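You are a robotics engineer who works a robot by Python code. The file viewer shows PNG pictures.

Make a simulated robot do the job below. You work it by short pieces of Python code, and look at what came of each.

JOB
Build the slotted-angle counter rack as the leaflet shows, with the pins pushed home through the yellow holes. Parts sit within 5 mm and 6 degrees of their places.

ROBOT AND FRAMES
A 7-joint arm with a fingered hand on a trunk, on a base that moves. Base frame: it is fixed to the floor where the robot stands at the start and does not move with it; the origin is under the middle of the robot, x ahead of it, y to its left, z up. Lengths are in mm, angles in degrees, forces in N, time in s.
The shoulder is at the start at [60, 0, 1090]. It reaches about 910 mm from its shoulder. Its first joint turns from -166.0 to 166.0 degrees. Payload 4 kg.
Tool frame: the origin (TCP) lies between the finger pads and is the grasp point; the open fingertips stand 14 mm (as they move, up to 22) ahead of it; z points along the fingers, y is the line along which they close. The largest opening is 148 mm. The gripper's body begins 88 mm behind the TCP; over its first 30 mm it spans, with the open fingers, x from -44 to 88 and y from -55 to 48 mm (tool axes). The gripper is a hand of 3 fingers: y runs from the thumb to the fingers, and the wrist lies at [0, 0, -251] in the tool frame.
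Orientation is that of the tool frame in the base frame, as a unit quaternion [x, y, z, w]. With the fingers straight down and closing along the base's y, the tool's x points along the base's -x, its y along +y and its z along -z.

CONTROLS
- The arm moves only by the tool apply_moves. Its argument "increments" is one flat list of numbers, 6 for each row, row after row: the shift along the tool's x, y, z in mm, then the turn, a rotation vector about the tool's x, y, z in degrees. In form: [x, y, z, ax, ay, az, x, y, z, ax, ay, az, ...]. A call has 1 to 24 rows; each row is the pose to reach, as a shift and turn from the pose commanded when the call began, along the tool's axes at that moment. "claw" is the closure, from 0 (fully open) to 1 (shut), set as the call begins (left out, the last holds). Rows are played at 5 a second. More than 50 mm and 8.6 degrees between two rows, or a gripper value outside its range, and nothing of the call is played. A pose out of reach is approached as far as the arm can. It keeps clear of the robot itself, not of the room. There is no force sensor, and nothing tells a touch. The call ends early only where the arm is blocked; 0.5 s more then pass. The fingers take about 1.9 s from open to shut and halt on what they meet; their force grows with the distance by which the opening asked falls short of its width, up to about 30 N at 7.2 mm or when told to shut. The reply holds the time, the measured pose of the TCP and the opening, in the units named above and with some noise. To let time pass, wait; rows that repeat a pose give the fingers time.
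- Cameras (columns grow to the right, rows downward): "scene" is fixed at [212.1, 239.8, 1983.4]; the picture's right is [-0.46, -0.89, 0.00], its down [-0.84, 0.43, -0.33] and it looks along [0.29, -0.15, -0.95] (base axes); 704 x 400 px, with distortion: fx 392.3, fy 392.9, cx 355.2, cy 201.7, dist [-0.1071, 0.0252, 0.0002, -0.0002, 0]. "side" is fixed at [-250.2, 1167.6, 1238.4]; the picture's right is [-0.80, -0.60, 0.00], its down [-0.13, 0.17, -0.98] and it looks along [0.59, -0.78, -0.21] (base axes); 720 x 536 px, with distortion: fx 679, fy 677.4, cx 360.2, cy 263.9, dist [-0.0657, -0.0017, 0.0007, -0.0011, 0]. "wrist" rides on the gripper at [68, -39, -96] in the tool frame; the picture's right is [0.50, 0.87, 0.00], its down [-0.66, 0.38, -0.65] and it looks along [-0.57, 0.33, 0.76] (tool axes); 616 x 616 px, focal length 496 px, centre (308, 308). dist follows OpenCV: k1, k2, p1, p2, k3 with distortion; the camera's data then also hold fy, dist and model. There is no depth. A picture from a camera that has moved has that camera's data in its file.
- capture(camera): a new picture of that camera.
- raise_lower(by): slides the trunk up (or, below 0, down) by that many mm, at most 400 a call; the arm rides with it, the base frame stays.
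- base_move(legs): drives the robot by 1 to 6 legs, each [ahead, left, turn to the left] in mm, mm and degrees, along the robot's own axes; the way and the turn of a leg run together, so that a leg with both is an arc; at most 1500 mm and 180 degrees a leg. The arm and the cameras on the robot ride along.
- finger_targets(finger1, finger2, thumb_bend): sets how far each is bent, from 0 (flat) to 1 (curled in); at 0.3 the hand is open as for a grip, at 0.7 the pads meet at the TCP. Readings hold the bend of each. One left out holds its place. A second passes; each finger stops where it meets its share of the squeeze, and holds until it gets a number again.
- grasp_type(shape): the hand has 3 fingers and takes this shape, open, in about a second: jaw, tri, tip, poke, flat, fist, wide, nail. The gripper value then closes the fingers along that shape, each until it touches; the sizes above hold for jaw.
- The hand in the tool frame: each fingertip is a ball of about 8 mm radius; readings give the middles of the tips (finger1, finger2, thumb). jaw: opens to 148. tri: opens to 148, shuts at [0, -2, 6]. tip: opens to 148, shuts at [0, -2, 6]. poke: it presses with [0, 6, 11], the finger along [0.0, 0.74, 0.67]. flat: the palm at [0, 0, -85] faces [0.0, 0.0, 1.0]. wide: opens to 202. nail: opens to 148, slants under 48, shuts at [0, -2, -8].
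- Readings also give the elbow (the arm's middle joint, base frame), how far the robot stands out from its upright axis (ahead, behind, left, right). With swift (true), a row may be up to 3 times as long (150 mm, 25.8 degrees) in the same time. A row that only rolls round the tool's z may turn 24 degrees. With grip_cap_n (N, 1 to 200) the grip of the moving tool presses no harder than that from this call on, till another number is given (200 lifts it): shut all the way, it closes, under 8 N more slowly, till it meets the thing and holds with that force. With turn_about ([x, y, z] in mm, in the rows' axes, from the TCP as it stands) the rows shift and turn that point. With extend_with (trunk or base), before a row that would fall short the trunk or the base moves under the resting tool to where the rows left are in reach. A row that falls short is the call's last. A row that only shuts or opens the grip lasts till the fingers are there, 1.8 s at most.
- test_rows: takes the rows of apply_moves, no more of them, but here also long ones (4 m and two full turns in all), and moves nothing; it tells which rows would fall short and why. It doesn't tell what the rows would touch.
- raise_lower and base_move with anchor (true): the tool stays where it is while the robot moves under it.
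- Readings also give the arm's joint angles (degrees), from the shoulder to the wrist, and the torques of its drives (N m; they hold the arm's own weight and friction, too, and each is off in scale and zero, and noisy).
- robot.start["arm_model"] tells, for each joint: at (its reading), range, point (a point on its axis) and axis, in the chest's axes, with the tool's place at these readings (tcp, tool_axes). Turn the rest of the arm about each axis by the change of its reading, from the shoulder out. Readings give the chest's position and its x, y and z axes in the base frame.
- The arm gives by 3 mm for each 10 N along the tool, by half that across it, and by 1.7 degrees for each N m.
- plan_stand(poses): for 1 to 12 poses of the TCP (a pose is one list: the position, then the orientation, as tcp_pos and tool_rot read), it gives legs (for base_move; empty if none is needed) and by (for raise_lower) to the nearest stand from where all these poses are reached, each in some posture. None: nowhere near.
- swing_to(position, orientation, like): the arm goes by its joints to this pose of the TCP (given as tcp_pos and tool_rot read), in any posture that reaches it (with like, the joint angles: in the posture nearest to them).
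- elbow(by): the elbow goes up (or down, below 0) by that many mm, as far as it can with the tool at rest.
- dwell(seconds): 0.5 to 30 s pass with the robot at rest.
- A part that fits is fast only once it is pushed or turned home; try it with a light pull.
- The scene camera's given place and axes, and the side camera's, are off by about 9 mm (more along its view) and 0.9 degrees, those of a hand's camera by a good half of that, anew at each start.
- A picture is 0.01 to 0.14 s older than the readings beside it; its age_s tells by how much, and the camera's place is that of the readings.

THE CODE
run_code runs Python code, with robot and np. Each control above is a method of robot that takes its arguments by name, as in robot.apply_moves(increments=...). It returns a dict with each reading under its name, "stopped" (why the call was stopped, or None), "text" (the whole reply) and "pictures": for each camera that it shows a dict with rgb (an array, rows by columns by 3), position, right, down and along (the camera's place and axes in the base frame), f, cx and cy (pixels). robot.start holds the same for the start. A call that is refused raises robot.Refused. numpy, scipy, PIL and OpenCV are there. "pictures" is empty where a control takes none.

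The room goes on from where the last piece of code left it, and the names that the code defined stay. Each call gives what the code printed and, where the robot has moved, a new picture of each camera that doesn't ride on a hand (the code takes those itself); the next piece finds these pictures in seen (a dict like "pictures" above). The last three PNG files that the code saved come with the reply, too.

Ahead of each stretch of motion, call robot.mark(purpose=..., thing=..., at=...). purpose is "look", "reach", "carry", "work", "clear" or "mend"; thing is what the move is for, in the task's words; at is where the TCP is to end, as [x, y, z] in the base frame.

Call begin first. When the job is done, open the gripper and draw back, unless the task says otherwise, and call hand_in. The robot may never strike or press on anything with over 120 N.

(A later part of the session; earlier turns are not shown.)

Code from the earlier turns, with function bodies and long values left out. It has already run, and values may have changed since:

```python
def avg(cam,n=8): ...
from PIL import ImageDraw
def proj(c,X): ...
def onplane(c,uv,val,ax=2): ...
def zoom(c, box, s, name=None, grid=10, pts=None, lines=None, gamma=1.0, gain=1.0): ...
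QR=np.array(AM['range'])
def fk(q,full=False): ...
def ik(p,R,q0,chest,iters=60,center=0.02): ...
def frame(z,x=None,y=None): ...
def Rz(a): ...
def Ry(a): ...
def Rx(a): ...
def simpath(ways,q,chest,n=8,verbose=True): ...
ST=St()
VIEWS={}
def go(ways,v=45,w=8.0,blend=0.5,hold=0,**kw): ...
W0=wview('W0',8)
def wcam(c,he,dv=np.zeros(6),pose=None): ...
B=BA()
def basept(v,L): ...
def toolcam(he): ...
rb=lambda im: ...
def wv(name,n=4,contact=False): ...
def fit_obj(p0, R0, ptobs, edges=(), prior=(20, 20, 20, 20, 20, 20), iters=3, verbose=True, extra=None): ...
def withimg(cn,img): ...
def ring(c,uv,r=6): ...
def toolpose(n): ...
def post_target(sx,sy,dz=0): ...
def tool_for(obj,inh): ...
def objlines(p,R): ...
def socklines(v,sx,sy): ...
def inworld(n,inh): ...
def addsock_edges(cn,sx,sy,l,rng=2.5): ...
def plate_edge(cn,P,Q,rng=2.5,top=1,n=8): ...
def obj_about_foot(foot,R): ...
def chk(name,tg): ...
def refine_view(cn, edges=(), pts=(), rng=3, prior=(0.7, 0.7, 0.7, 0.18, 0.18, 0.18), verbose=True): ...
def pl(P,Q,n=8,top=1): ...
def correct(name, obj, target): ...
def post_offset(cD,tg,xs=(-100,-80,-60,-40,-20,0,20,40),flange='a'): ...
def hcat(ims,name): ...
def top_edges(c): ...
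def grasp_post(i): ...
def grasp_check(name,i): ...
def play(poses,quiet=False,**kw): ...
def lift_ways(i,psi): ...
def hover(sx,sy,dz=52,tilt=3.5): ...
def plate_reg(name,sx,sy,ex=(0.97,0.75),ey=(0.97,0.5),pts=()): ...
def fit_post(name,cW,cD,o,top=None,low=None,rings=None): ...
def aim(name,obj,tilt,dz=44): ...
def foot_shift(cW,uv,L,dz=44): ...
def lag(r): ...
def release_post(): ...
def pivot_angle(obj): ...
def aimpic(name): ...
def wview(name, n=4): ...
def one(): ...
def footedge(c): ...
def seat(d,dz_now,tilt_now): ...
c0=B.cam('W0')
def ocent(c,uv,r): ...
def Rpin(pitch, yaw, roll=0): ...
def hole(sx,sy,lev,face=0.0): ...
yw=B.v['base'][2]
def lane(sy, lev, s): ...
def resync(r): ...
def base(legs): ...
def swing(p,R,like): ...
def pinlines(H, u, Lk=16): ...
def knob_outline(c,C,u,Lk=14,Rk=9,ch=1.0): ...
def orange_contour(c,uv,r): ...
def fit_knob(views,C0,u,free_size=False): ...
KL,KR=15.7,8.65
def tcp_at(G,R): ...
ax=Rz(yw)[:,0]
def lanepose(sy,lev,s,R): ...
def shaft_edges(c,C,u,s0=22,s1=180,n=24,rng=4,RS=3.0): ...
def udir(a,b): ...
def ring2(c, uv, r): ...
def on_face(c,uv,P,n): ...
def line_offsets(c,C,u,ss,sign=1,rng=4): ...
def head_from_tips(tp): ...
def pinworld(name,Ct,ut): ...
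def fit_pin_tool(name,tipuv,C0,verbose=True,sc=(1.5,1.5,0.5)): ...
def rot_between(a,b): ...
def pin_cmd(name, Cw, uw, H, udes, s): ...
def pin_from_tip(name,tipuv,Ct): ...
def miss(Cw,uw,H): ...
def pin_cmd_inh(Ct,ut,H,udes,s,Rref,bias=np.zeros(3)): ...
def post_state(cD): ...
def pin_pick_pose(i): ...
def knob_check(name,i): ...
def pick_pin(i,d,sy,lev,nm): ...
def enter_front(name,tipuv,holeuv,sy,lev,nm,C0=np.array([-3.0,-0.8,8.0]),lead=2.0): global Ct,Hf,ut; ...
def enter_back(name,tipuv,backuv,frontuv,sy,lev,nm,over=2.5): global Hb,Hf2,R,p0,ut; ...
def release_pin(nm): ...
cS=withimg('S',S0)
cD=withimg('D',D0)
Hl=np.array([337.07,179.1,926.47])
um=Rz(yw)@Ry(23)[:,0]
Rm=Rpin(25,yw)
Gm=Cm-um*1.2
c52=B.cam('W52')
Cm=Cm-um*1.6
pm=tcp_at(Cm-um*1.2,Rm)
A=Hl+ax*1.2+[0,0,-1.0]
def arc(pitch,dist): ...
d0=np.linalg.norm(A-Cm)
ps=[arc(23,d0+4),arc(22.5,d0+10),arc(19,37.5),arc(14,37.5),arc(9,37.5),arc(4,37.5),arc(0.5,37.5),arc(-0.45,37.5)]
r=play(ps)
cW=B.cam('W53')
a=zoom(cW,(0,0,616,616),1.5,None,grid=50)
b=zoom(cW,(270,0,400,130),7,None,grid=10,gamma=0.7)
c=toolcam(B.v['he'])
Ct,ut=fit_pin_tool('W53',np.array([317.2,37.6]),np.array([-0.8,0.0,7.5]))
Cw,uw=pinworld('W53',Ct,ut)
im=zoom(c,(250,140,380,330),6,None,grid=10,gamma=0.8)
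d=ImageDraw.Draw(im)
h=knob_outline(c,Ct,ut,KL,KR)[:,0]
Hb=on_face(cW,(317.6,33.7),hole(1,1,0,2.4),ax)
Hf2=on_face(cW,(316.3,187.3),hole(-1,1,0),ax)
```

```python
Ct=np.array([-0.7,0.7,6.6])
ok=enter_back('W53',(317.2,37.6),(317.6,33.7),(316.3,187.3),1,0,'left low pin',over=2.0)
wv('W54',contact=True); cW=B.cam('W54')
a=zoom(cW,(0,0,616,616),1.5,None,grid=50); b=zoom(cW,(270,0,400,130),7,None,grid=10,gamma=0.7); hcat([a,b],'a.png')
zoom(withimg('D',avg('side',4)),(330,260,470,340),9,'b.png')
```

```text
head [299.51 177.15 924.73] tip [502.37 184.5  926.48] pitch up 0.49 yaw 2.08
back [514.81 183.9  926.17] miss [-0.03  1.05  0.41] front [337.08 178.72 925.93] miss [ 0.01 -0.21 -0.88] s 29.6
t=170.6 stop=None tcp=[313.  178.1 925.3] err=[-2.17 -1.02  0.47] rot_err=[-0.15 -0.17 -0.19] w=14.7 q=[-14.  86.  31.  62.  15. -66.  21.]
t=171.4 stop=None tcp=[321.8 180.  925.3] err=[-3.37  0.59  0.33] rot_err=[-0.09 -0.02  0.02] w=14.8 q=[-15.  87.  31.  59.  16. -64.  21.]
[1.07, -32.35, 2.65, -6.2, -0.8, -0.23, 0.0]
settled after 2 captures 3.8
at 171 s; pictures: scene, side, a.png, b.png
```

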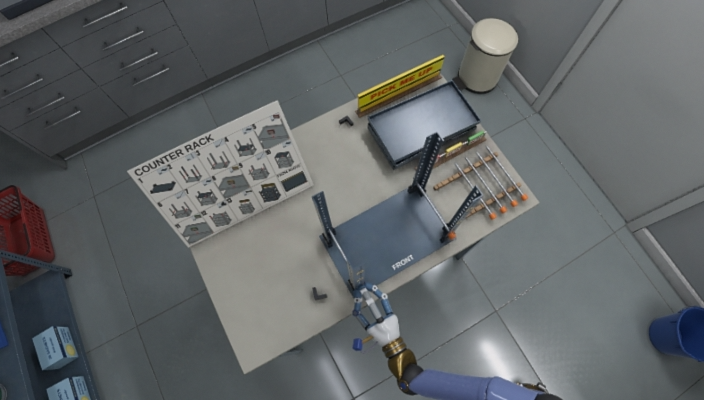

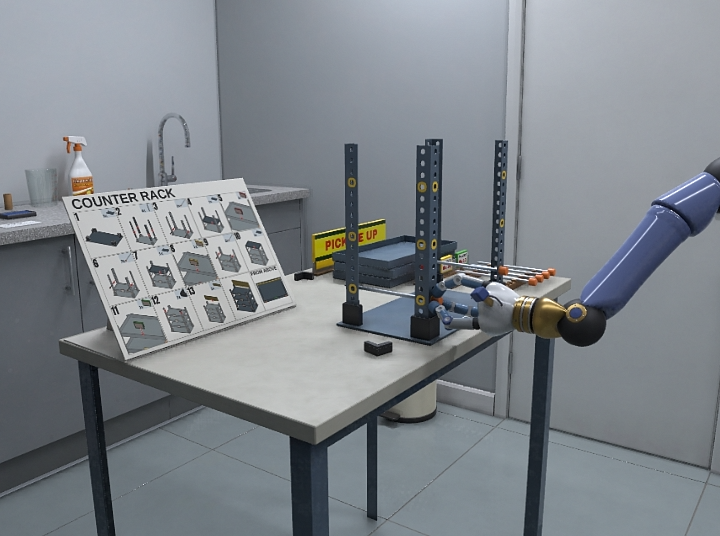

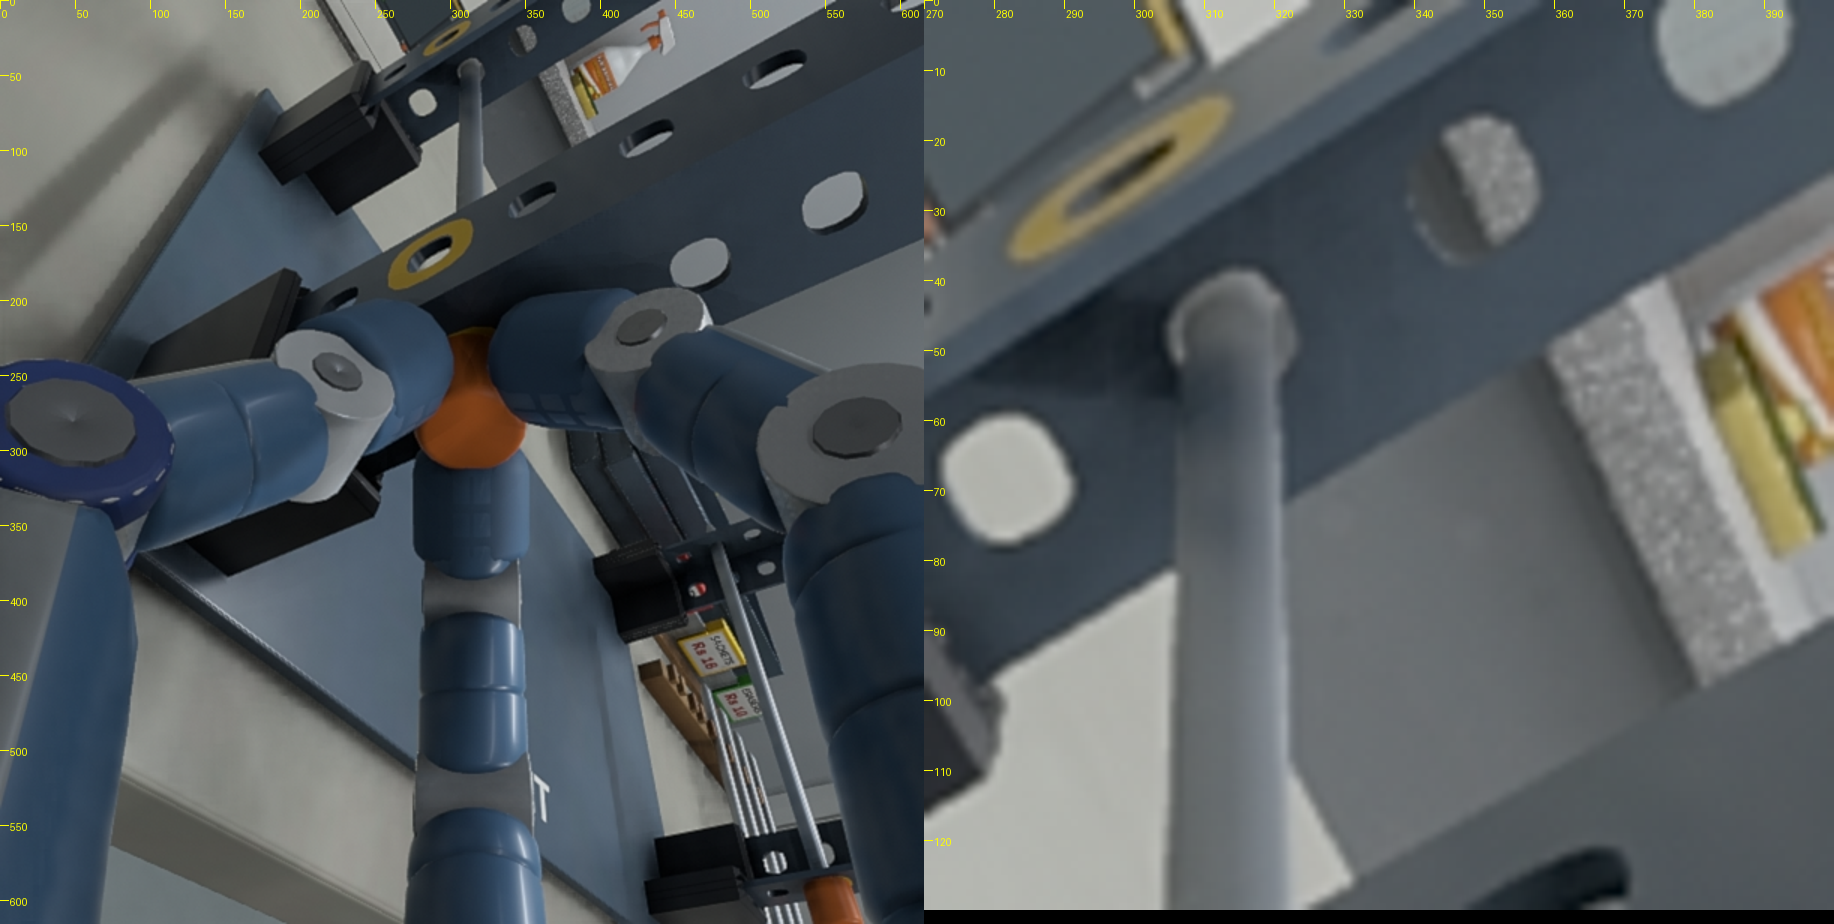

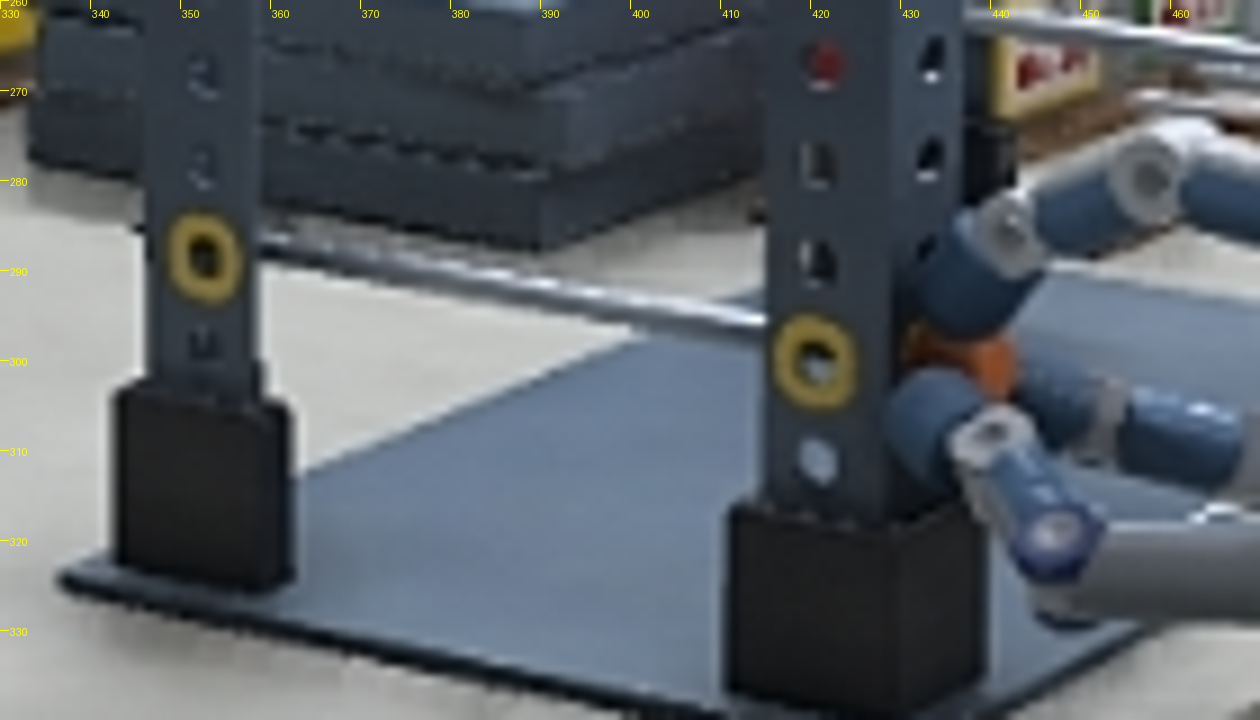

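```python
def release_pin(nm,back=2.5):
    robot.mark(purpose='clear',thing=nm,at=list(np.round(ST.p-ax*45)))
    p=ST.p.copy(); R=ST.R.copy()
    r=play([(p-ax*back*0.6,R),(p-ax*back,R),(p-ax*back,R),(p-ax*(back+1.5),R),(p-ax*(back+3),R)],claw=0.74); print(r['fingertips'])
    return ST.p.copy(),R
pb,Rb=release_pin('left low pin')
r=go([(pb-ax*45,Rb)],v=22)
wv('W55'); cW=B.cam('W55')
zoom(cW,(0,0,616,616),1.5,'a.png',grid=50)
cD1=withimg('D',avg('side',4)); zoom(cD1,(330,240,530,340),7,'b.png')
```

```text
t=172.9 stop=None tcp=[318.9 180.1 925.3] err=[-0.77  0.83  0.33] rot_err=[-0.17 -0.05 -0.05] w=38.9 q=[-14.  86.  31.  60.  15. -64.  21.]
[[24.5, 13.3, 6.2], [-23.8, 13.6, 5.0], [-0.2, -26.3, 4.3]]
t=174.2 stop=None tcp=[274.7 176.3 925.5] err=[ 0.01 -1.81  0.53] rot_err=[-0.15 -0.12 -0.03] w=39.5 q=[-13.  82.  32.  74.  16. -74.  23.]
settled after 4 captures 3.0
at 174 s; pictures: scene, side, a.png, b.png
```

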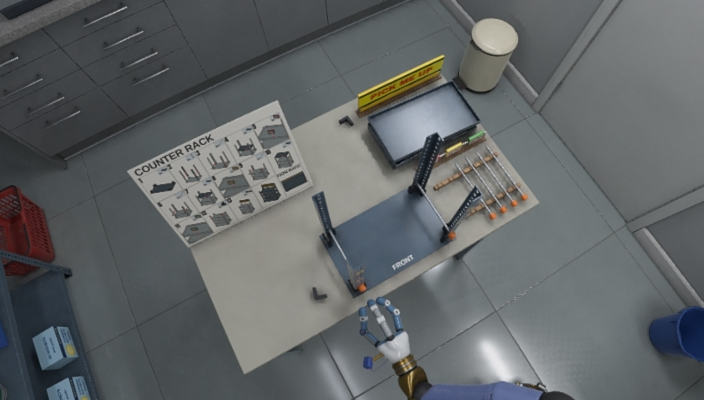

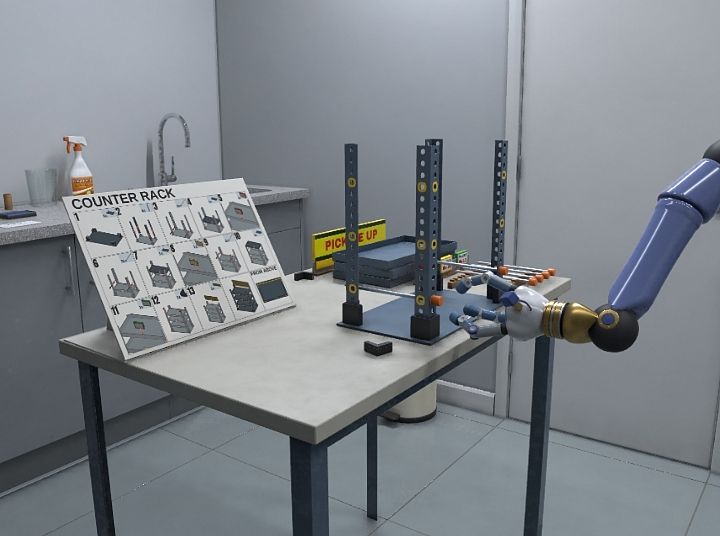

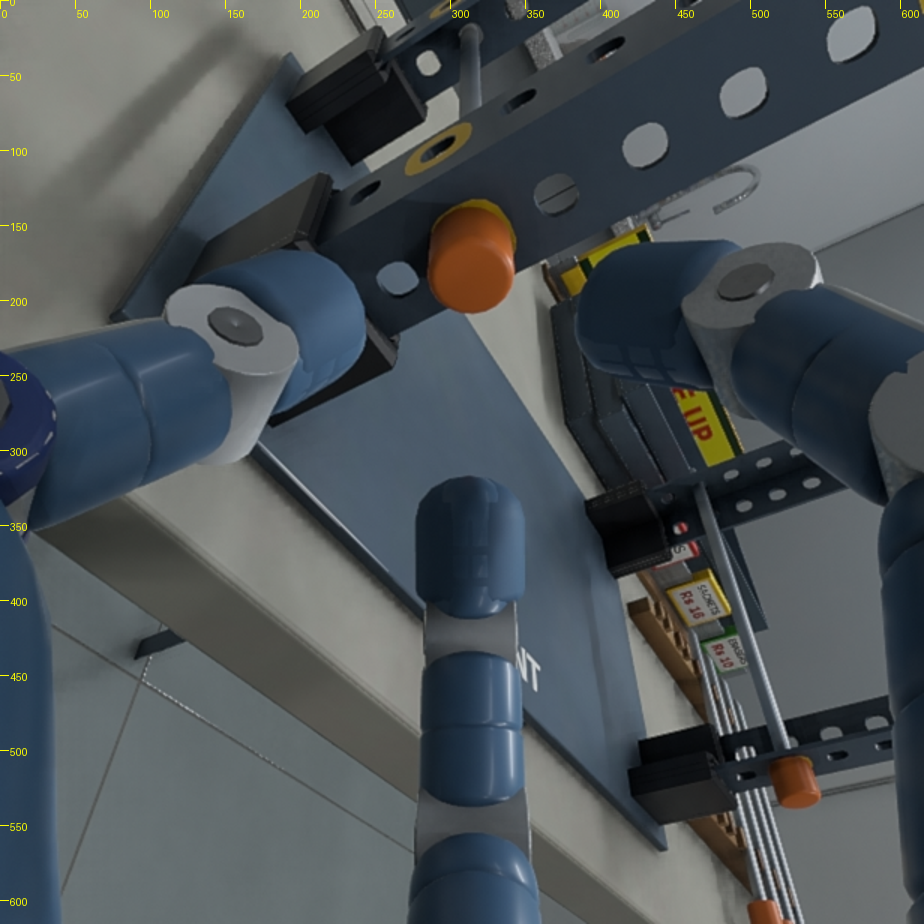

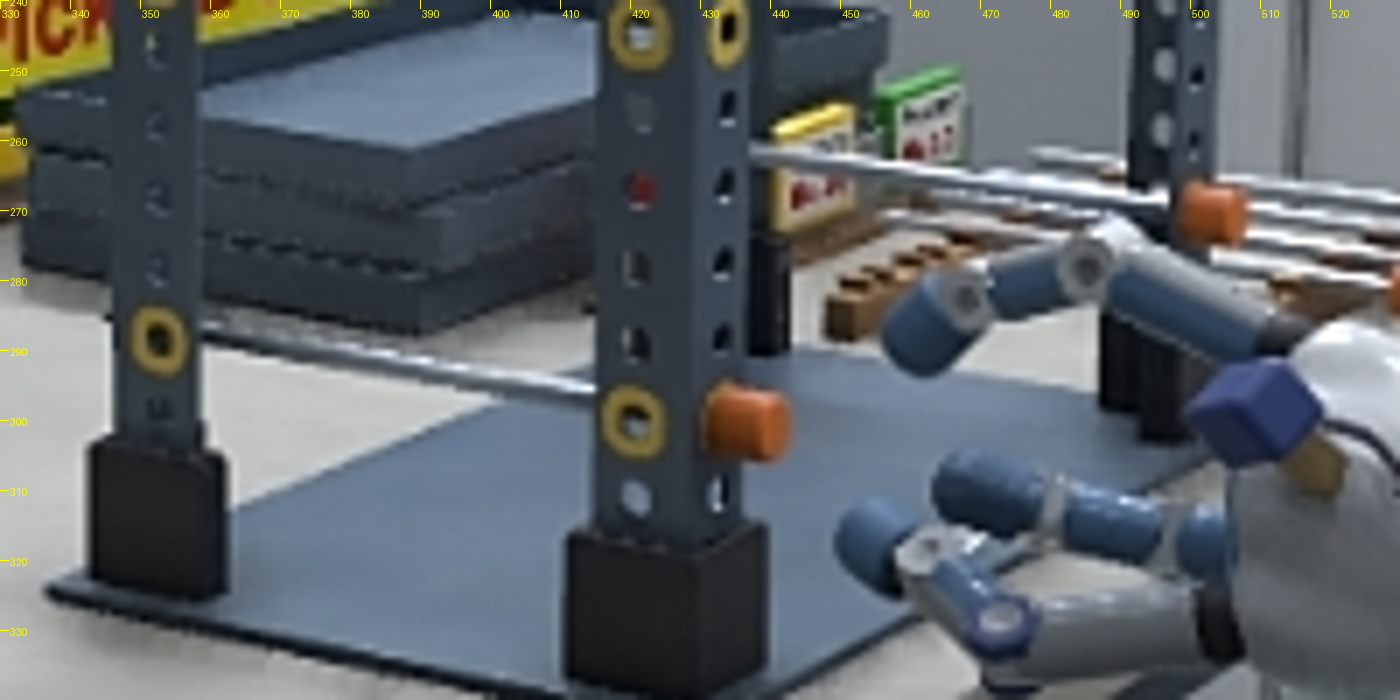

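```python
cS1=withimg('S',avg('scene',6)); c55=B.cam('W55')
for sy in (1,-1):
    C=hole(-1,sy,0)-ax*7.9+[0,0,-1.5]
    x,e=fit_knob([(cD1,proj(cD1,C)[0],12),(cS1,proj(cS1,C)[0],9)],C,ax); print(sy,'head offset',x-C,e)
ch=np.array(ST.last['chest position']); q=np.array(ST.last['joint angles']); print(ch,q)
def Rv(yaw=0): return Rz(yaw)@frame([0,0,-1],x=[0,1,0])
ch2=np.array([35,-170,ch[2]])
dch=ch2-ch
pv=np.array([350,150,1370.])
q1=simpath([(np.array([150,180,960.]),Rpin(10,yw)),(pv-dch,Rv())],q,ch,n=16)
q2=simpath([(np.array([600,-150,1290.]),Rv()),(np.array([700,-230,1100.]),Rv()),(np.array([722,-238,900.]),Rv()),(np.array([700,-260,1050.]),Rv()),(np.array([620,-300,1230.]),Rv()),(np.array([456,38,1230.]),Rv()),(np.array([456,38,935.]),Rv())],q1,ch2)
cc=wcam(W0,B.v['he'],pose=(pv,Rv()))
T=np.array([basept(B.v,[sx*90.1,sy*160.2,346])[0] for sx in(-1,1) for sy in(-1,1)]); print(T,proj(cc,T))
```

```text
1 head offset [ 1.22 -1.77  1.32] 0.49963444338661145
-1 head offset [ 1.81 -0.01  1.26] 0.2606733191952907
[-478.9 -110.4 1152.3] [-13.   82.1  31.6  74.4  15.5 -73.6  23.3]
[150. 180. 960.] q [-24.  60.  21. 106.  36. -77.  36.] worst 0.0 elbow [-143.   28. 1291.] wrist [ -97.  174. 1004.]
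[-164.  210. 1370.] q [ -10.   28.   79.   54.  149. -115. -108.] worst 16.4 elbow [-265.  -46. 1447.] wrist [-164.  210. 1621.]
[ 600. -150. 1290.] q [  26.   46.   84.   45.  127. -115. -155.] worst 1.7 elbow [ 332. -245. 1382.] wrist [ 600. -150. 1541.]
[ 700. -230. 1100.] q [  28.   67.   80.   44.  113. -100. -164.] worst 0.0 elbow [ 387. -285. 1279.] wrist [ 700. -230. 1351.]
[ 722. -238.  900.] q [  29.   84.   76.   49.  104.  -83. -162.] worst 0.0 elbow [ 405. -304. 1179.] wrist [ 722. -238. 1151.]
[ 700. -260. 1050.] q [  33.   71.   82.   50.  109.  -96. -164.] worst 0.0 elbow [ 383. -316. 1255.] wrist [ 700. -260. 1301.]
[ 620. -300. 1230.] q [  42.   55.   88.   48.  119. -111. -169.] worst 0.0 elbow [ 325. -326. 1347.] wrist [ 620. -300. 1481.]
[ 456.   38. 1230.] q [  28.   42.   99.   87.  138.  -98. -114.] worst 0.0 elbow [ 307. -242. 1407.] wrist [ 456.   38. 1481.]
[456.  38. 935.] q [ 24.  64.  77. 115. 110. -68. -96.] worst 0.0 elbow [ 389. -261. 1294.] wrist [ 456.   38. 1186.]
[[ 344.93 -124.42 1196.65]
 [ 336.64  195.87 1196.65]
 [ 525.07 -119.75 1196.65]
 [ 516.78  200.54 1196.65]] [[133.23 377.53]
 [333.57 -48.16]
 [325.88 437.97]
 [613.98 141.99]]
at 174 s; pictures: none, as the robot has not moved
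```

```python
print(QR.T)
for chxy in [(35,-170),(38,-120)]:
    ch2=np.array([*chxy,ch[2]])
    for pv in [np.array([350,150,1370.]),np.array([380,100,1330.])]:
        q0,e,er,P=ik(pv,Rv(),[40,10,0,70,0,100,-20],ch2); print(chxy,pv,np.round(q0),e,er)
    q2=simpath([(np.array([600,-150,1260.]),Rv()),(np.array([700,-230,1100.]),Rv()),(np.array([722,-238,900.]),Rv()),(np.array([700,-260,1050.]),Rv()),(np.array([640,-300,1210.]),Rv()),(np.array([456,38,1230.]),Rv()),(np.array([456,38,935.]),Rv()),(np.array([595,-205,890.]),Rv()),(np.array([345,36,965.]),Rv())],q0,ch2)
for pv in [np.array([350,150,1370.]),np.array([380,100,1330.]),np.array([340,130,1340.])]:
    for Rr in [Rv(),Rv(15),Rv(30)]:
        cc=wcam(W0,B.v['he'],pose=(pv,Rr)); print(pv,np.round(proj(cc,T)).tolist())
```

```text
[[-164.  -84. -147.    2. -164. -115. -172.]
 [ 164.  118.  147.  147.  164.  115.  172.]]
(35, -170) [ 350.  150. 1370.] [-20.  19.  50.  54. -16. 113.  63.] 8.038873388460929e-14 1.6834677881129036e-14
(35, -170) [ 380.  100. 1330.] [  0.  12.  55.  71. -10. 102.  52.] 1.7053025658242404e-13 2.8340480325949685e-14
[ 600. -150. 1260.] q [ 17.  31.  36.  55. -18.  99.  13.] worst 0.0 elbow [ 291. -207. 1426.] wrist [ 600. -150. 1511.]
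[ 700. -230. 1100.] q [ 15.  52.  25.  44. -19.  87.   2.] worst 0.0 elbow [ 375. -229. 1333.] wrist [ 700. -230. 1351.]
[ 722. -238.  900.] q [ 14.  67.  20.  49. -20.  66.   2.] worst 0.0 elbow [ 412. -237. 1250.] wrist [ 722. -238. 1151.]
[ 700. -260. 1050.] q [ 17.  53.  19.  50. -16.  79.  -2.] worst 0.0 elbow [ 376. -241. 1327.] wrist [ 700. -260. 1301.]
[ 640. -300. 1210.] q [ 20.  40.  17.  44. -11.  97.  -9.] worst 0.0 elbow [ 328. -245. 1386.] wrist [ 640. -300. 1461.]
[ 456.   38. 1230.] q [-6. 11. 29. 87. -5. 84. 34.] worst 0.0 elbow [ 186. -143. 1478.] wrist [ 456.   38. 1481.]
[456.  38. 935.] q [-12.  31.  22. 115. -19.  37.  46.] worst 0.0 elbow [ 292. -114. 1422.] wrist [ 456.   38. 1186.]
[ 595. -205.  890.] q [ 18.  47.  19.  95. -21.  42.  11.] worst 0.0 elbow [ 355. -240. 1358.] wrist [ 595. -205. 1141.]
[345.  36. 965.] q [-14.  16.  28. 133. -14.  33.  52.] worst 0.0 elbow [ 212. -123. 1467.] wrist [ 345.   36. 1216.]
(38, -120) [ 350.  150. 1370.] [ -0.  11.  59.  65. -10. 109.  56.] 1.2710574864626038e-13 8.16720383210173e-15
(38, -120) [ 380.  100. 1330.] [ 11.   2.  52.  78.  -2. 100.  40.] 1.1368683772161603e-13 1.4574526951927868e-14
[ 600. -150. 1260.] q [ 22.  30.  34.  56. -16.  98.   6.] worst 0.0 elbow [ 286. -173. 1429.] wrist [ 600. -150. 1511.]
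[ 700. -230. 1100.] q [ 19.  53.  23.  41. -18.  88.  -4.] worst 0.0 elbow [ 377. -198. 1328.] wrist [ 700. -230. 1351.]
[ 722. -238.  900.] q [ 18.  68.  18.  47. -18.  67.  -3.] worst 0.0 elbow [ 412. -208. 1244.] wrist [ 722. -238. 1151.]
[ 700. -260. 1050.] q [ 20.  55.  17.  46. -14.  81.  -7.] worst 0.0 elbow [ 379. -210. 1318.] wrist [ 700. -260. 1301.]
[ 640. -300. 1210.] q [ 23.  44.  14.  37. -10. 100. -15.] worst 0.0 elbow [ 339. -215. 1370.] wrist [ 640. -300. 1461.]
[ 456.   38. 1230.] q [ 1.  6. 27. 92. -3. 83. 26.] worst 0.0 elbow [ 164. -105. 1484.] wrist [ 456.   38. 1481.]
[456.  38. 935.] q [ -6.  28.  21. 120. -18.  34.  39.] worst 0.0 elbow [ 285.  -88. 1433.] wrist [ 456.   38. 1186.]
[ 595. -205.  890.] q [ 23.  47.  18.  94. -20.  42.   5.] worst 0.0 elbow [ 351. -214. 1356.] wrist [ 595. -205. 1141.]
[345.  36. 965.] q [ -5.  12.  29. 139. -11.  31.  43.] worst 0.0 elbow [ 197.  -93. 1475.] wrist [ 345.   36. 1216.]
[ 350.  150. 1370.] [[133.0, 378.0], [334.0, -48.0], [326.0, 438.0], [614.0, 142.0]]
[ 350.  150. 1370.] [[45.0, 339.0], [359.0, -36.0], [235.0, 434.0], [559.0, 210.0]]
[ 350.  150. 1370.] [[-49.0, 278.0], [380.0, -16.0], [142.0, 416.0], [501.0, 260.0]]
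[ 380.  100. 1330.] [[96.0, 366.0], [343.0, -271.0], [328.0, 439.0], [714.0, 45.0]]
[ 380.  100. 1330.] [[10.0, 319.0], [429.0, -240.0], [241.0, 435.0], [662.0, 148.0]]
[ 380.  100. 1330.] [[-80.0, 249.0], [496.0, -181.0], [151.0, 418.0], [601.0, 225.0]]
[ 340.  130. 1340.] [[144.0, 397.0], [388.0, -79.0], [349.0, 459.0], [691.0, 142.0]]
[ 340.  130. 1340.] [[55.0, 362.0], [422.0, -47.0], [255.0, 459.0], [623.0, 226.0]]
[ 340.  130. 1340.] [[-39.0, 306.0], [444.0, -8.0], [159.0, 445.0], [552.0, 286.0]]
at 174 s; pictures: none, as the robot has not moved
```

```python
print(ST.last['stands out'],ST.last['robot x, y, heading'])
ft=onplane(cS1,(458.5,257.5),0); print('leg foot',ft)
print(on_face(cD1,(537,500),ft,np.array([0,1,0])),on_face(cD1,(528,500),ft,np.array([0,1,0])))
zoom(cS1,(420,200,560,300),8,'a.png')
ch2=np.array([30,-130,ch[2]])
for pv,Rr in [(np.array([335,190,1370.]),Rv(8)),(np.array([240,190,1360.]),Ry(-15)@Rv(8)),(np.array([260,170,1350.]),Ry(-12)@Rv(5)),(np.array([250,120,1370.]),Rx(8)@Ry(-14)@Rv(10))]:
    cc=wcam(W0,B.v['he'],pose=(pv,Rr)); q0,e,er,P=ik(pv,Rr,[10,10,30,70,0,100,30],ch2); print(pv,np.round(proj(cc,T)).tolist(),np.round(q0),round(e))
cc=toolcam(B.v['he']); print(proj(cc,[[96,55,-12],[-96,55,-12],[0,-109,-12],[-60,35,-50],[-30,17,-88]]))
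zoom(c0,(0,0,616,616),1.2,'b.png',grid=50)
```

```text
[770.0, 330.0, 382.0, 285.0] [-479.0, -109.9, -0.1]
leg foot [ 339.89 -387.14    0.  ]
[ 340.76 -387.14  246.8 ] [ 365.91 -387.14  237.89]
[ 335.  190. 1370.] [[86.0, 393.0], [318.0, 58.0], [266.0, 462.0], [542.0, 240.0]] [-25.  16.  42.  56. -12. 112.  53.] 0
[ 240.  190. 1360.] [[143.0, 404.0], [387.0, 113.0], [301.0, 428.0], [549.0, 228.0]] [ 5. -7. 70. 78. -7. 98. 57.] 0
[ 260.  170. 1350.] [[158.0, 410.0], [409.0, 78.0], [327.0, 438.0], [597.0, 211.0]] [ 0. -9. 59. 82. -3. 97. 53.] 0
[ 250.  120. 1370.] [[149.0, 399.0], [429.0, 24.0], [318.0, 432.0], [580.0, 178.0]] [ -3. -25.  36.  91.  11.  94.  32.] 0
[[ 973.56   23.73]
 [ 309.71  538.55]
 [-336.63   34.45]
 [ 314.09  617.53]
 [ 315.98  825.89]]
at 174 s; pictures: a.png, b.png
```

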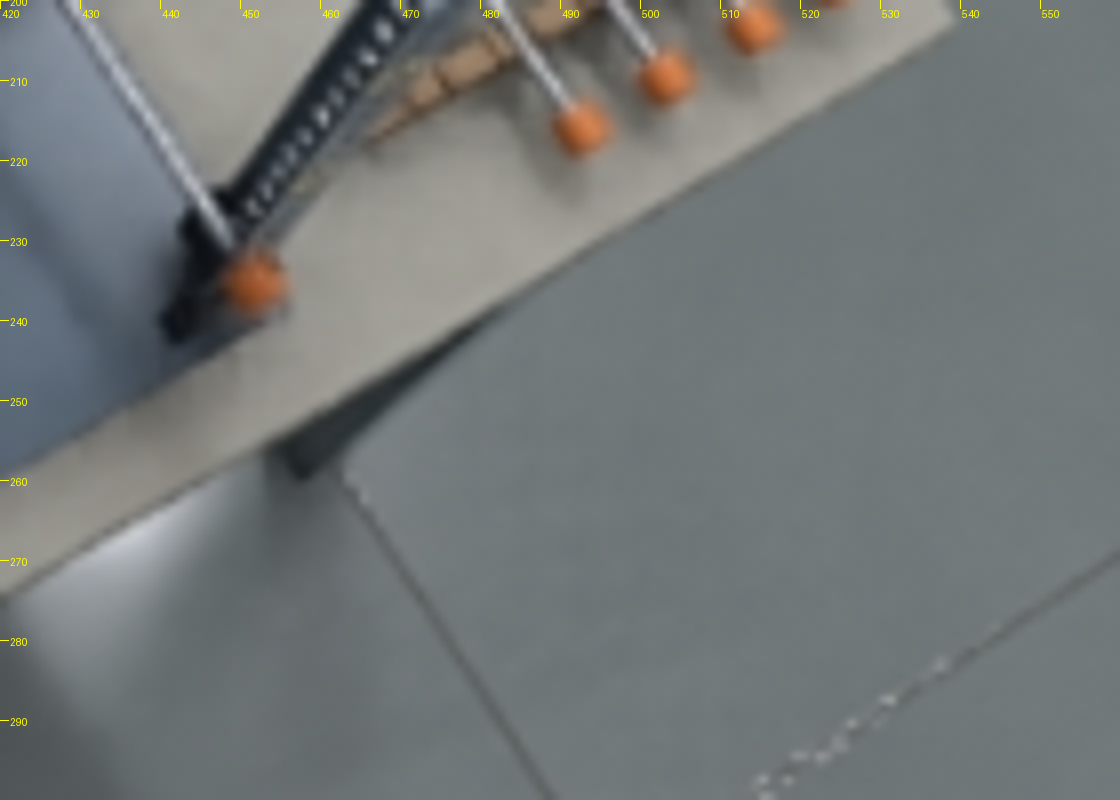

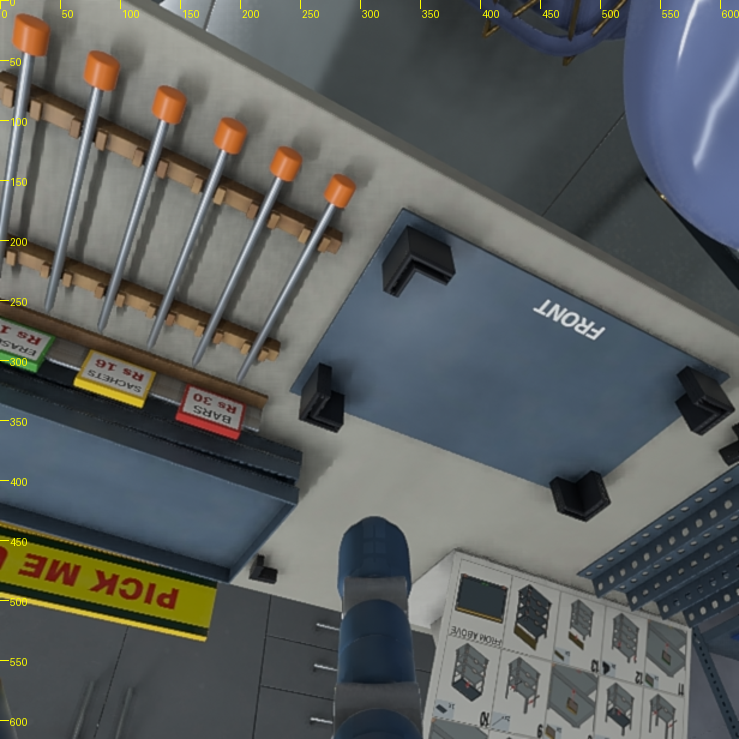

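```python
t=np.linspace(0,2*np.pi,60)
circ=lambda r,z:np.c_[r*np.cos(t),r*np.sin(t),0*t+z]
zoom(cS,(250,150,704,400),3,'a.png',grid=50,lines=[circ(285,100)[np.r_[45:60,0:16]],circ(225,880)[np.r_[45:60,0:16]]])
zoom(cD,(360,0,720,536),2,'b.png',grid=50)
zoom(B.cam('W7'),(0,0,616,616),1.5,'c.png',grid=50)
```

```text
at 174 s; pictures: a.png, b.png, c.png
```

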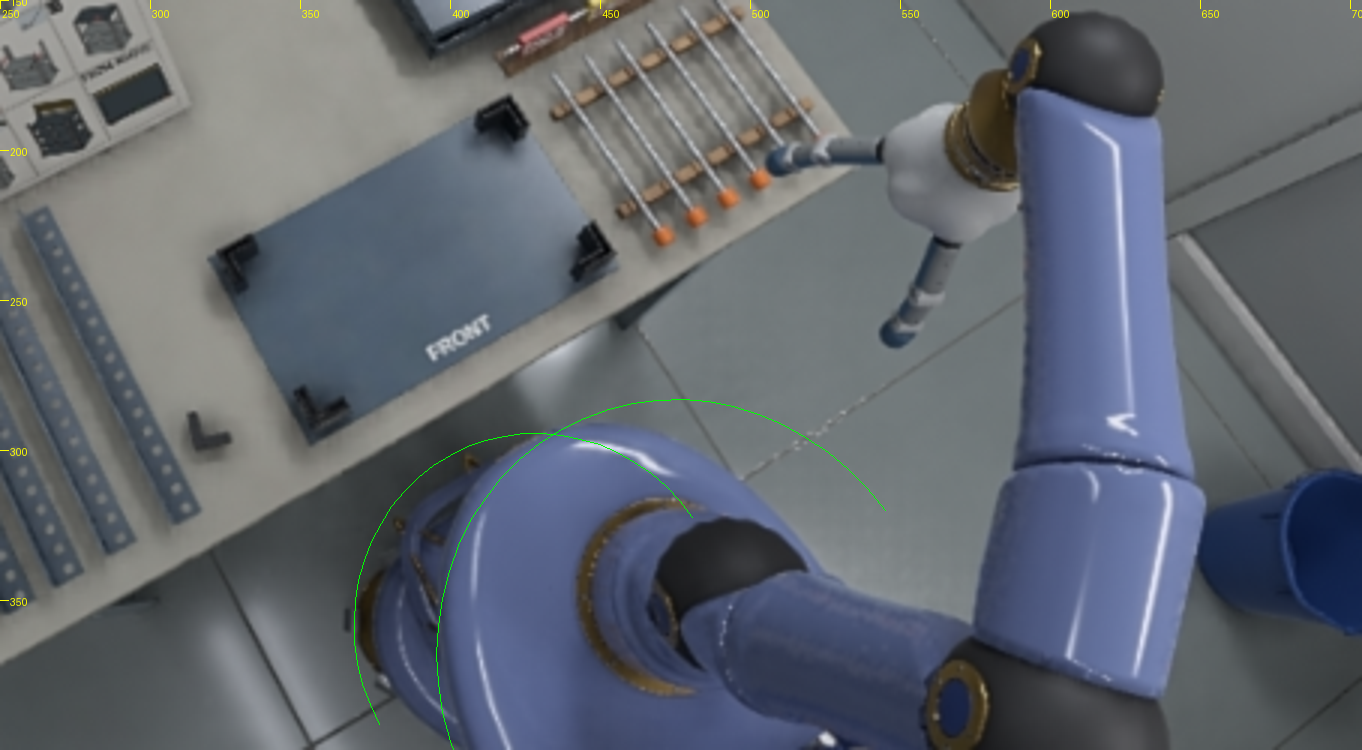

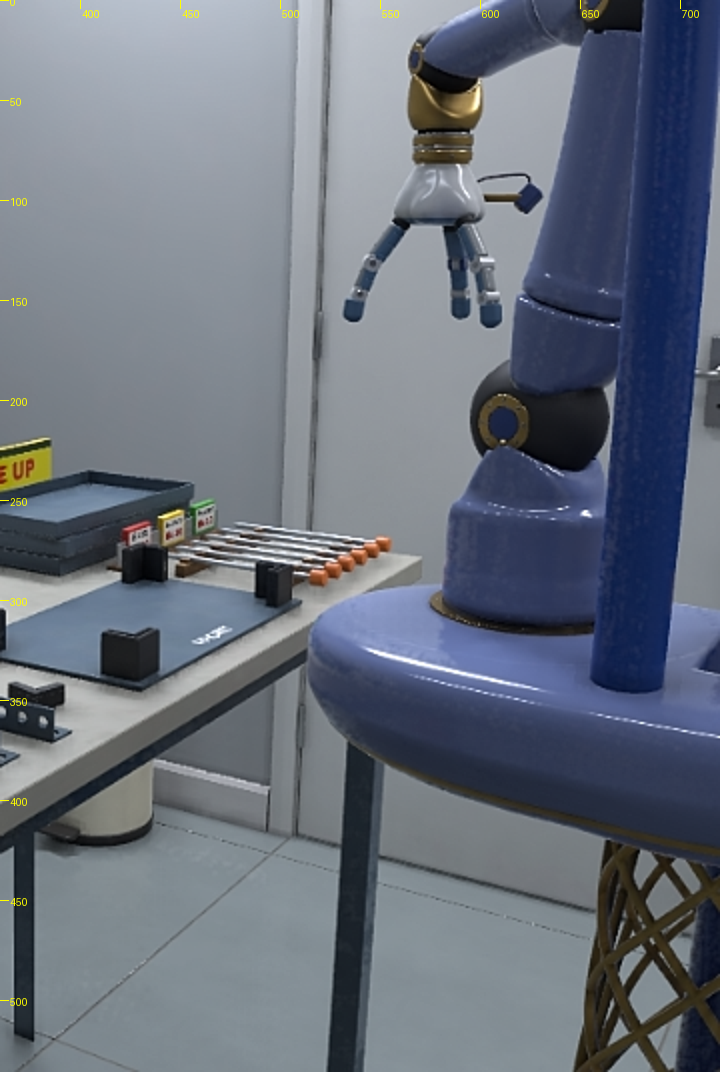

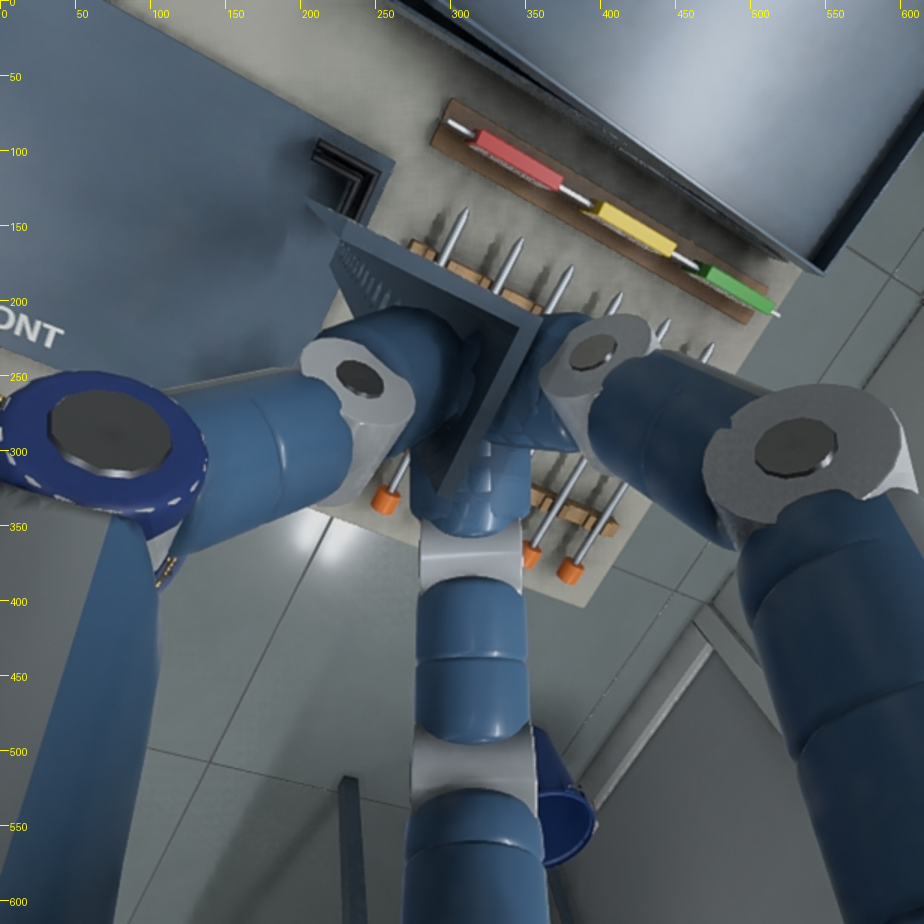

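```python
BT=np.array([30,-140]); pv=np.array([250,180,1355.]); Rview=Ry(-13)@Rv(6)
ch2=np.array([*BT,ch[2]]); dch=ch2-ch
qv,e,er,P=ik(pv,Rview,[5,-7,50,80,-5,97,50],ch2); print(qv,e)
for s in np.linspace(0,1,11):
    pp,RR=fk(q+(qv-q)*s); print(np.round(pp+ch),np.round(RR[:,2],2))
print(onplane(cD,(673,345),880))
```

```text
[-1.97 -3.06 66.39 77.91 -9.38 98.37 60.68] 1.1718571004216928e-13
[273. 178. 925.] [ 1.    0.02 -0.02]
[289. 246. 992.] [ 0.97  0.24 -0.09]
[ 277.  309. 1067.] [ 0.88  0.45 -0.15]
[ 240.  360. 1141.] [ 0.75  0.63 -0.2 ]
[ 180.  396. 1206.] [ 0.58  0.76 -0.28]
[ 106.  411. 1258.] [ 0.41  0.82 -0.39]
[  25.  405. 1294.] [ 0.27  0.8  -0.54]
[ -55.  379. 1316.] [ 0.17  0.7  -0.7 ]
[-129.  334. 1329.] [ 0.14  0.52 -0.84]
[-196.  276. 1340.] [ 0.17  0.28 -0.95]
[-259.  210. 1355.] [ 0.22 -0.   -0.97]
[-39.51  45.29 880.  ]
at 174 s; pictures: none, as the robot has not moved
```

```python
robot.mark(purpose='reach',thing='first tray',at=[722,-238,900])
r=go([(np.array([190,176,950.]),Rpin(8,yw)),(np.array([100,165,1040.]),Rpin(25,yw))],v=45,w=8)
q=np.array(r['joint angles'])
for s in np.linspace(0,1,6):
    pp,RR=fk(q+(qv-q)*s); print(np.round(pp+ch),end=' ')
r=swing(pv-dch,Rview,qv)
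print(r['elbow'],r['stands out'])
```

```text
t=175.9 stop=None tcp=[  99.6  165.1 1042.1] err=[-0.4  0.1  2.1] rot_err=[-0.01 -0.29  0.21] w=39.5 q=[  1.  48.  54. 120.  50. -72.  12.]
[  98.  166. 1044.] [  78.  320. 1146.] [ -20.  409. 1237.] [-133.  409. 1280.] [-208.  331. 1303.] [-259.  210. 1355.] t=179.4 stop=None tcp=[-258.8  211.  1354.2] err=[ 0.1  1.4 -0.8] rot_err=[-0.05 -0.09  0.03] w=39.5 q=[ -5.  -3.  65.  77. -10.  99.  61.]
[-422.2, -74.2, 1486.9] [261.0, 330.0, 410.0, 285.0]
at 179 s; pictures: scene, side
```

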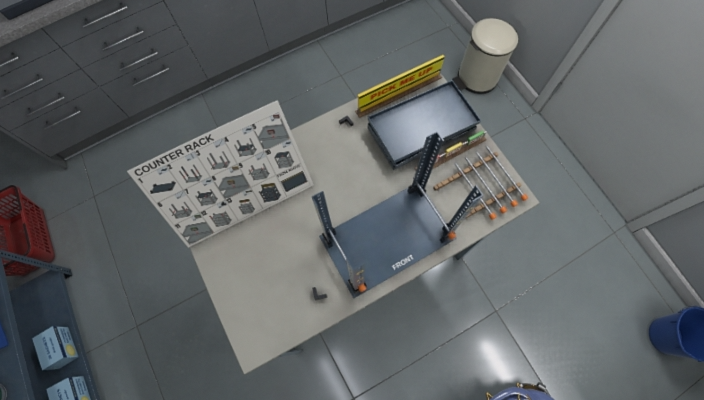

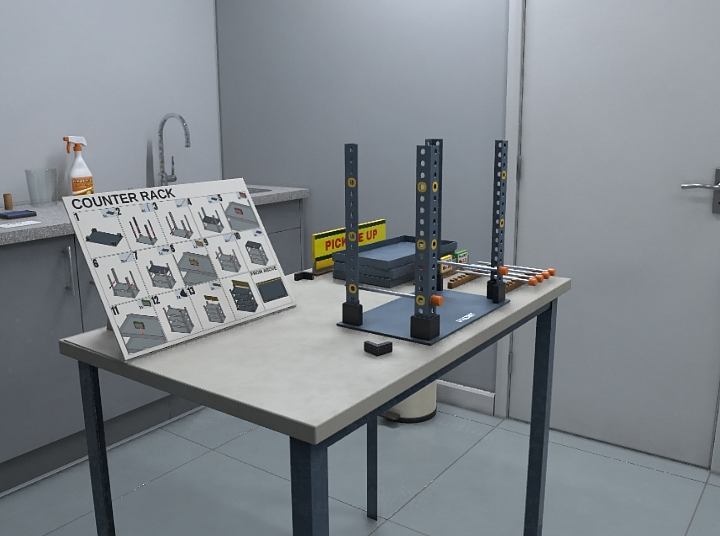

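```python
cS2=withimg('S',avg('scene',10)); cD2=withimg('D',avg('side',10))
xy=np.array(ST.last['robot x, y, heading'])
r=base([[float(BT[0]-xy[0]),float(BT[1]-xy[1]),0]])
r=robot.grasp_type(shape='wide'); ST.last=r; print(r['fingertips'],r['gripper_width'],r['bend'])
wv('W56',n=8); c56=B.cam('W56')
zoom(c56,(0,0,616,616),2,'a.png',grid=50,pts=T)
```

```text
t=183.4 stop=None tcp=[ 248.5  178.5 1354.8] err=[0. 0. 0.] rot_err=[0. 0. 0.] w=39.5 q=[ -5.  -2.  64.  77. -10.  99.  61.]
[30.6, -140.2, -0.0] [28.9, -140.9, 1149.9] [1.0, -0.0016, 0.0006]
[[94.6, 54.6, -11.2], [-94.4, 54.8, -11.2], [-0.6, -100.3, -5.7]] 163.8 [0.06, 0.05, 0.33]
settled after 3 captures 2.3
at 184 s; pictures: scene, side, a.png
```

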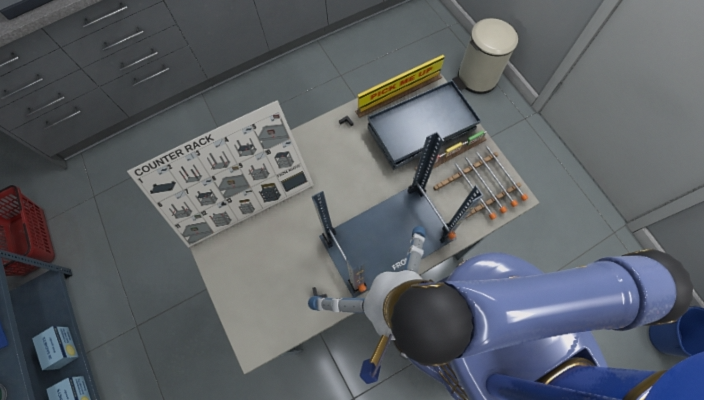

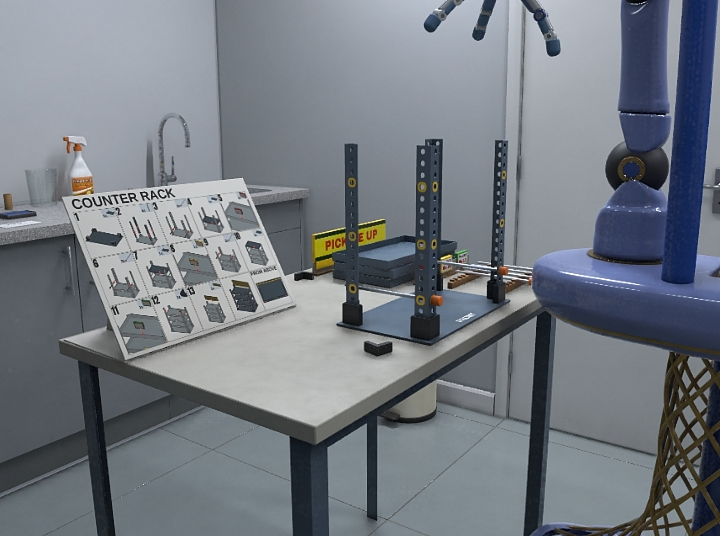

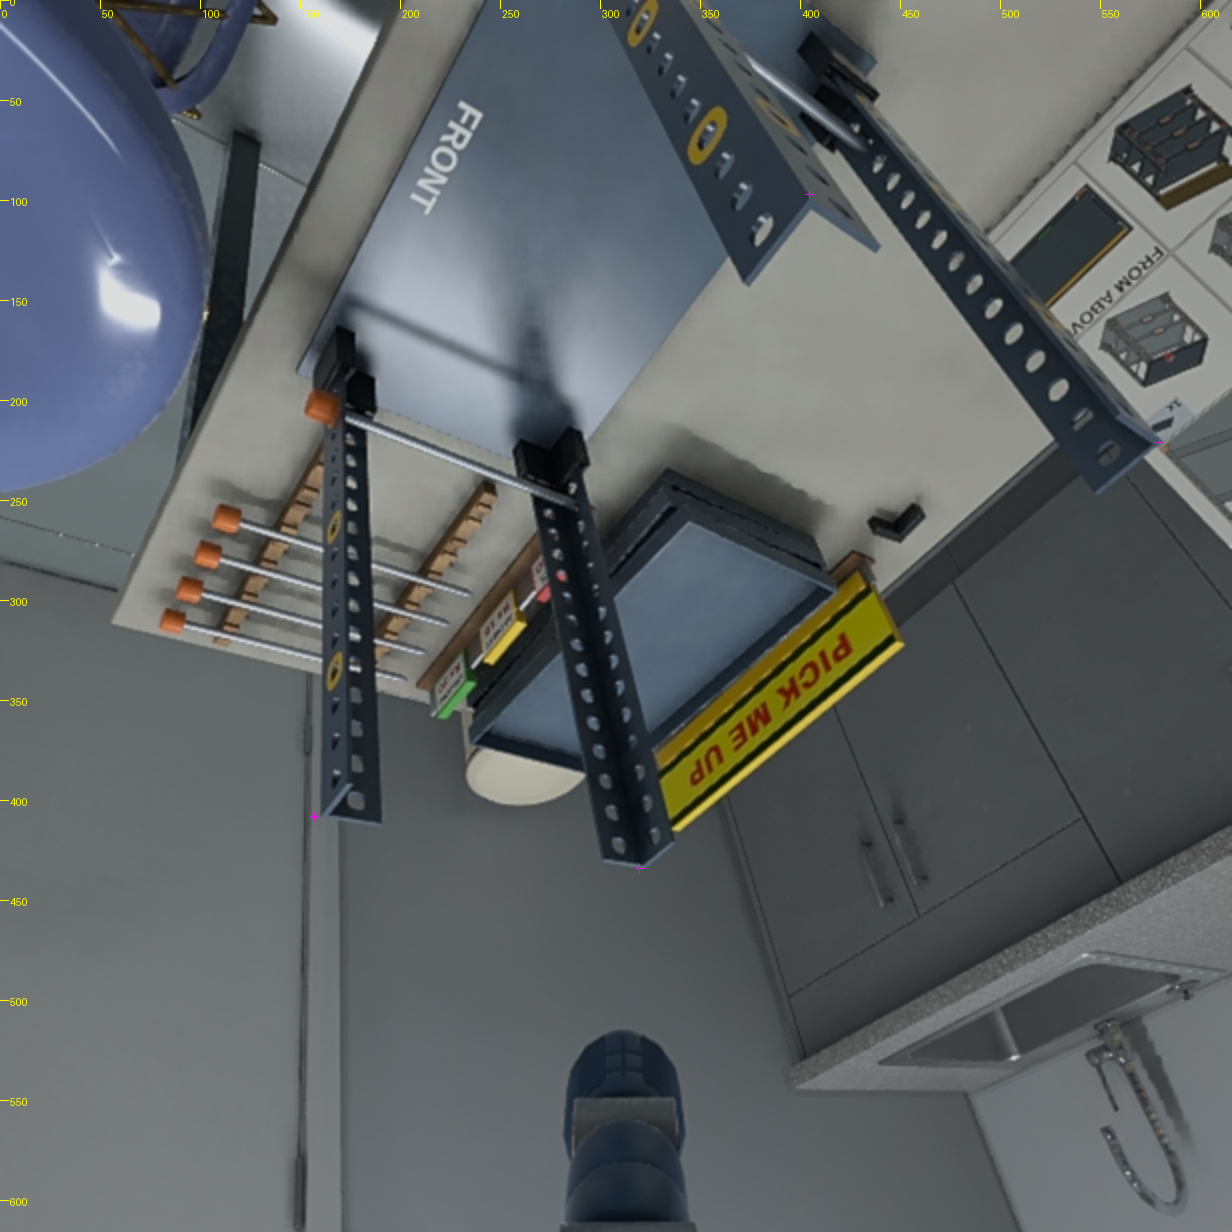

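```python
r=robot.capture(camera='wrist'); print(r.get('fingertips'))
def topL(sx,sy,z=346,d=(0,0)):
    L=[[90.1,160.2],[62.1,160.2],[62.1,157.8],[87.7,157.8],[87.7,132.2],[90.1,132.2],[90.1,160.2]]
    return np.array([basept(B.v,[sx*a+d[0],sy*b+d[1],z])[0] for a,b in L])
SK=[(-1,-1),(-1,1),(1,-1),(1,1)]
ims=[]
for sk in SK:
    u,v=proj(c56,topL(*sk)).mean(0).astype(int); box=(u-45,v-35,u+45,v+35)
    ims.append(zoom(c56,box,9,None,grid=10,lines=[topL(*sk)],gamma=0.6))
hcat(ims[:2],'a.png'); hcat(ims[2:],'b.png')
```

```text
None
at 184 s; pictures: a.png, b.png
```

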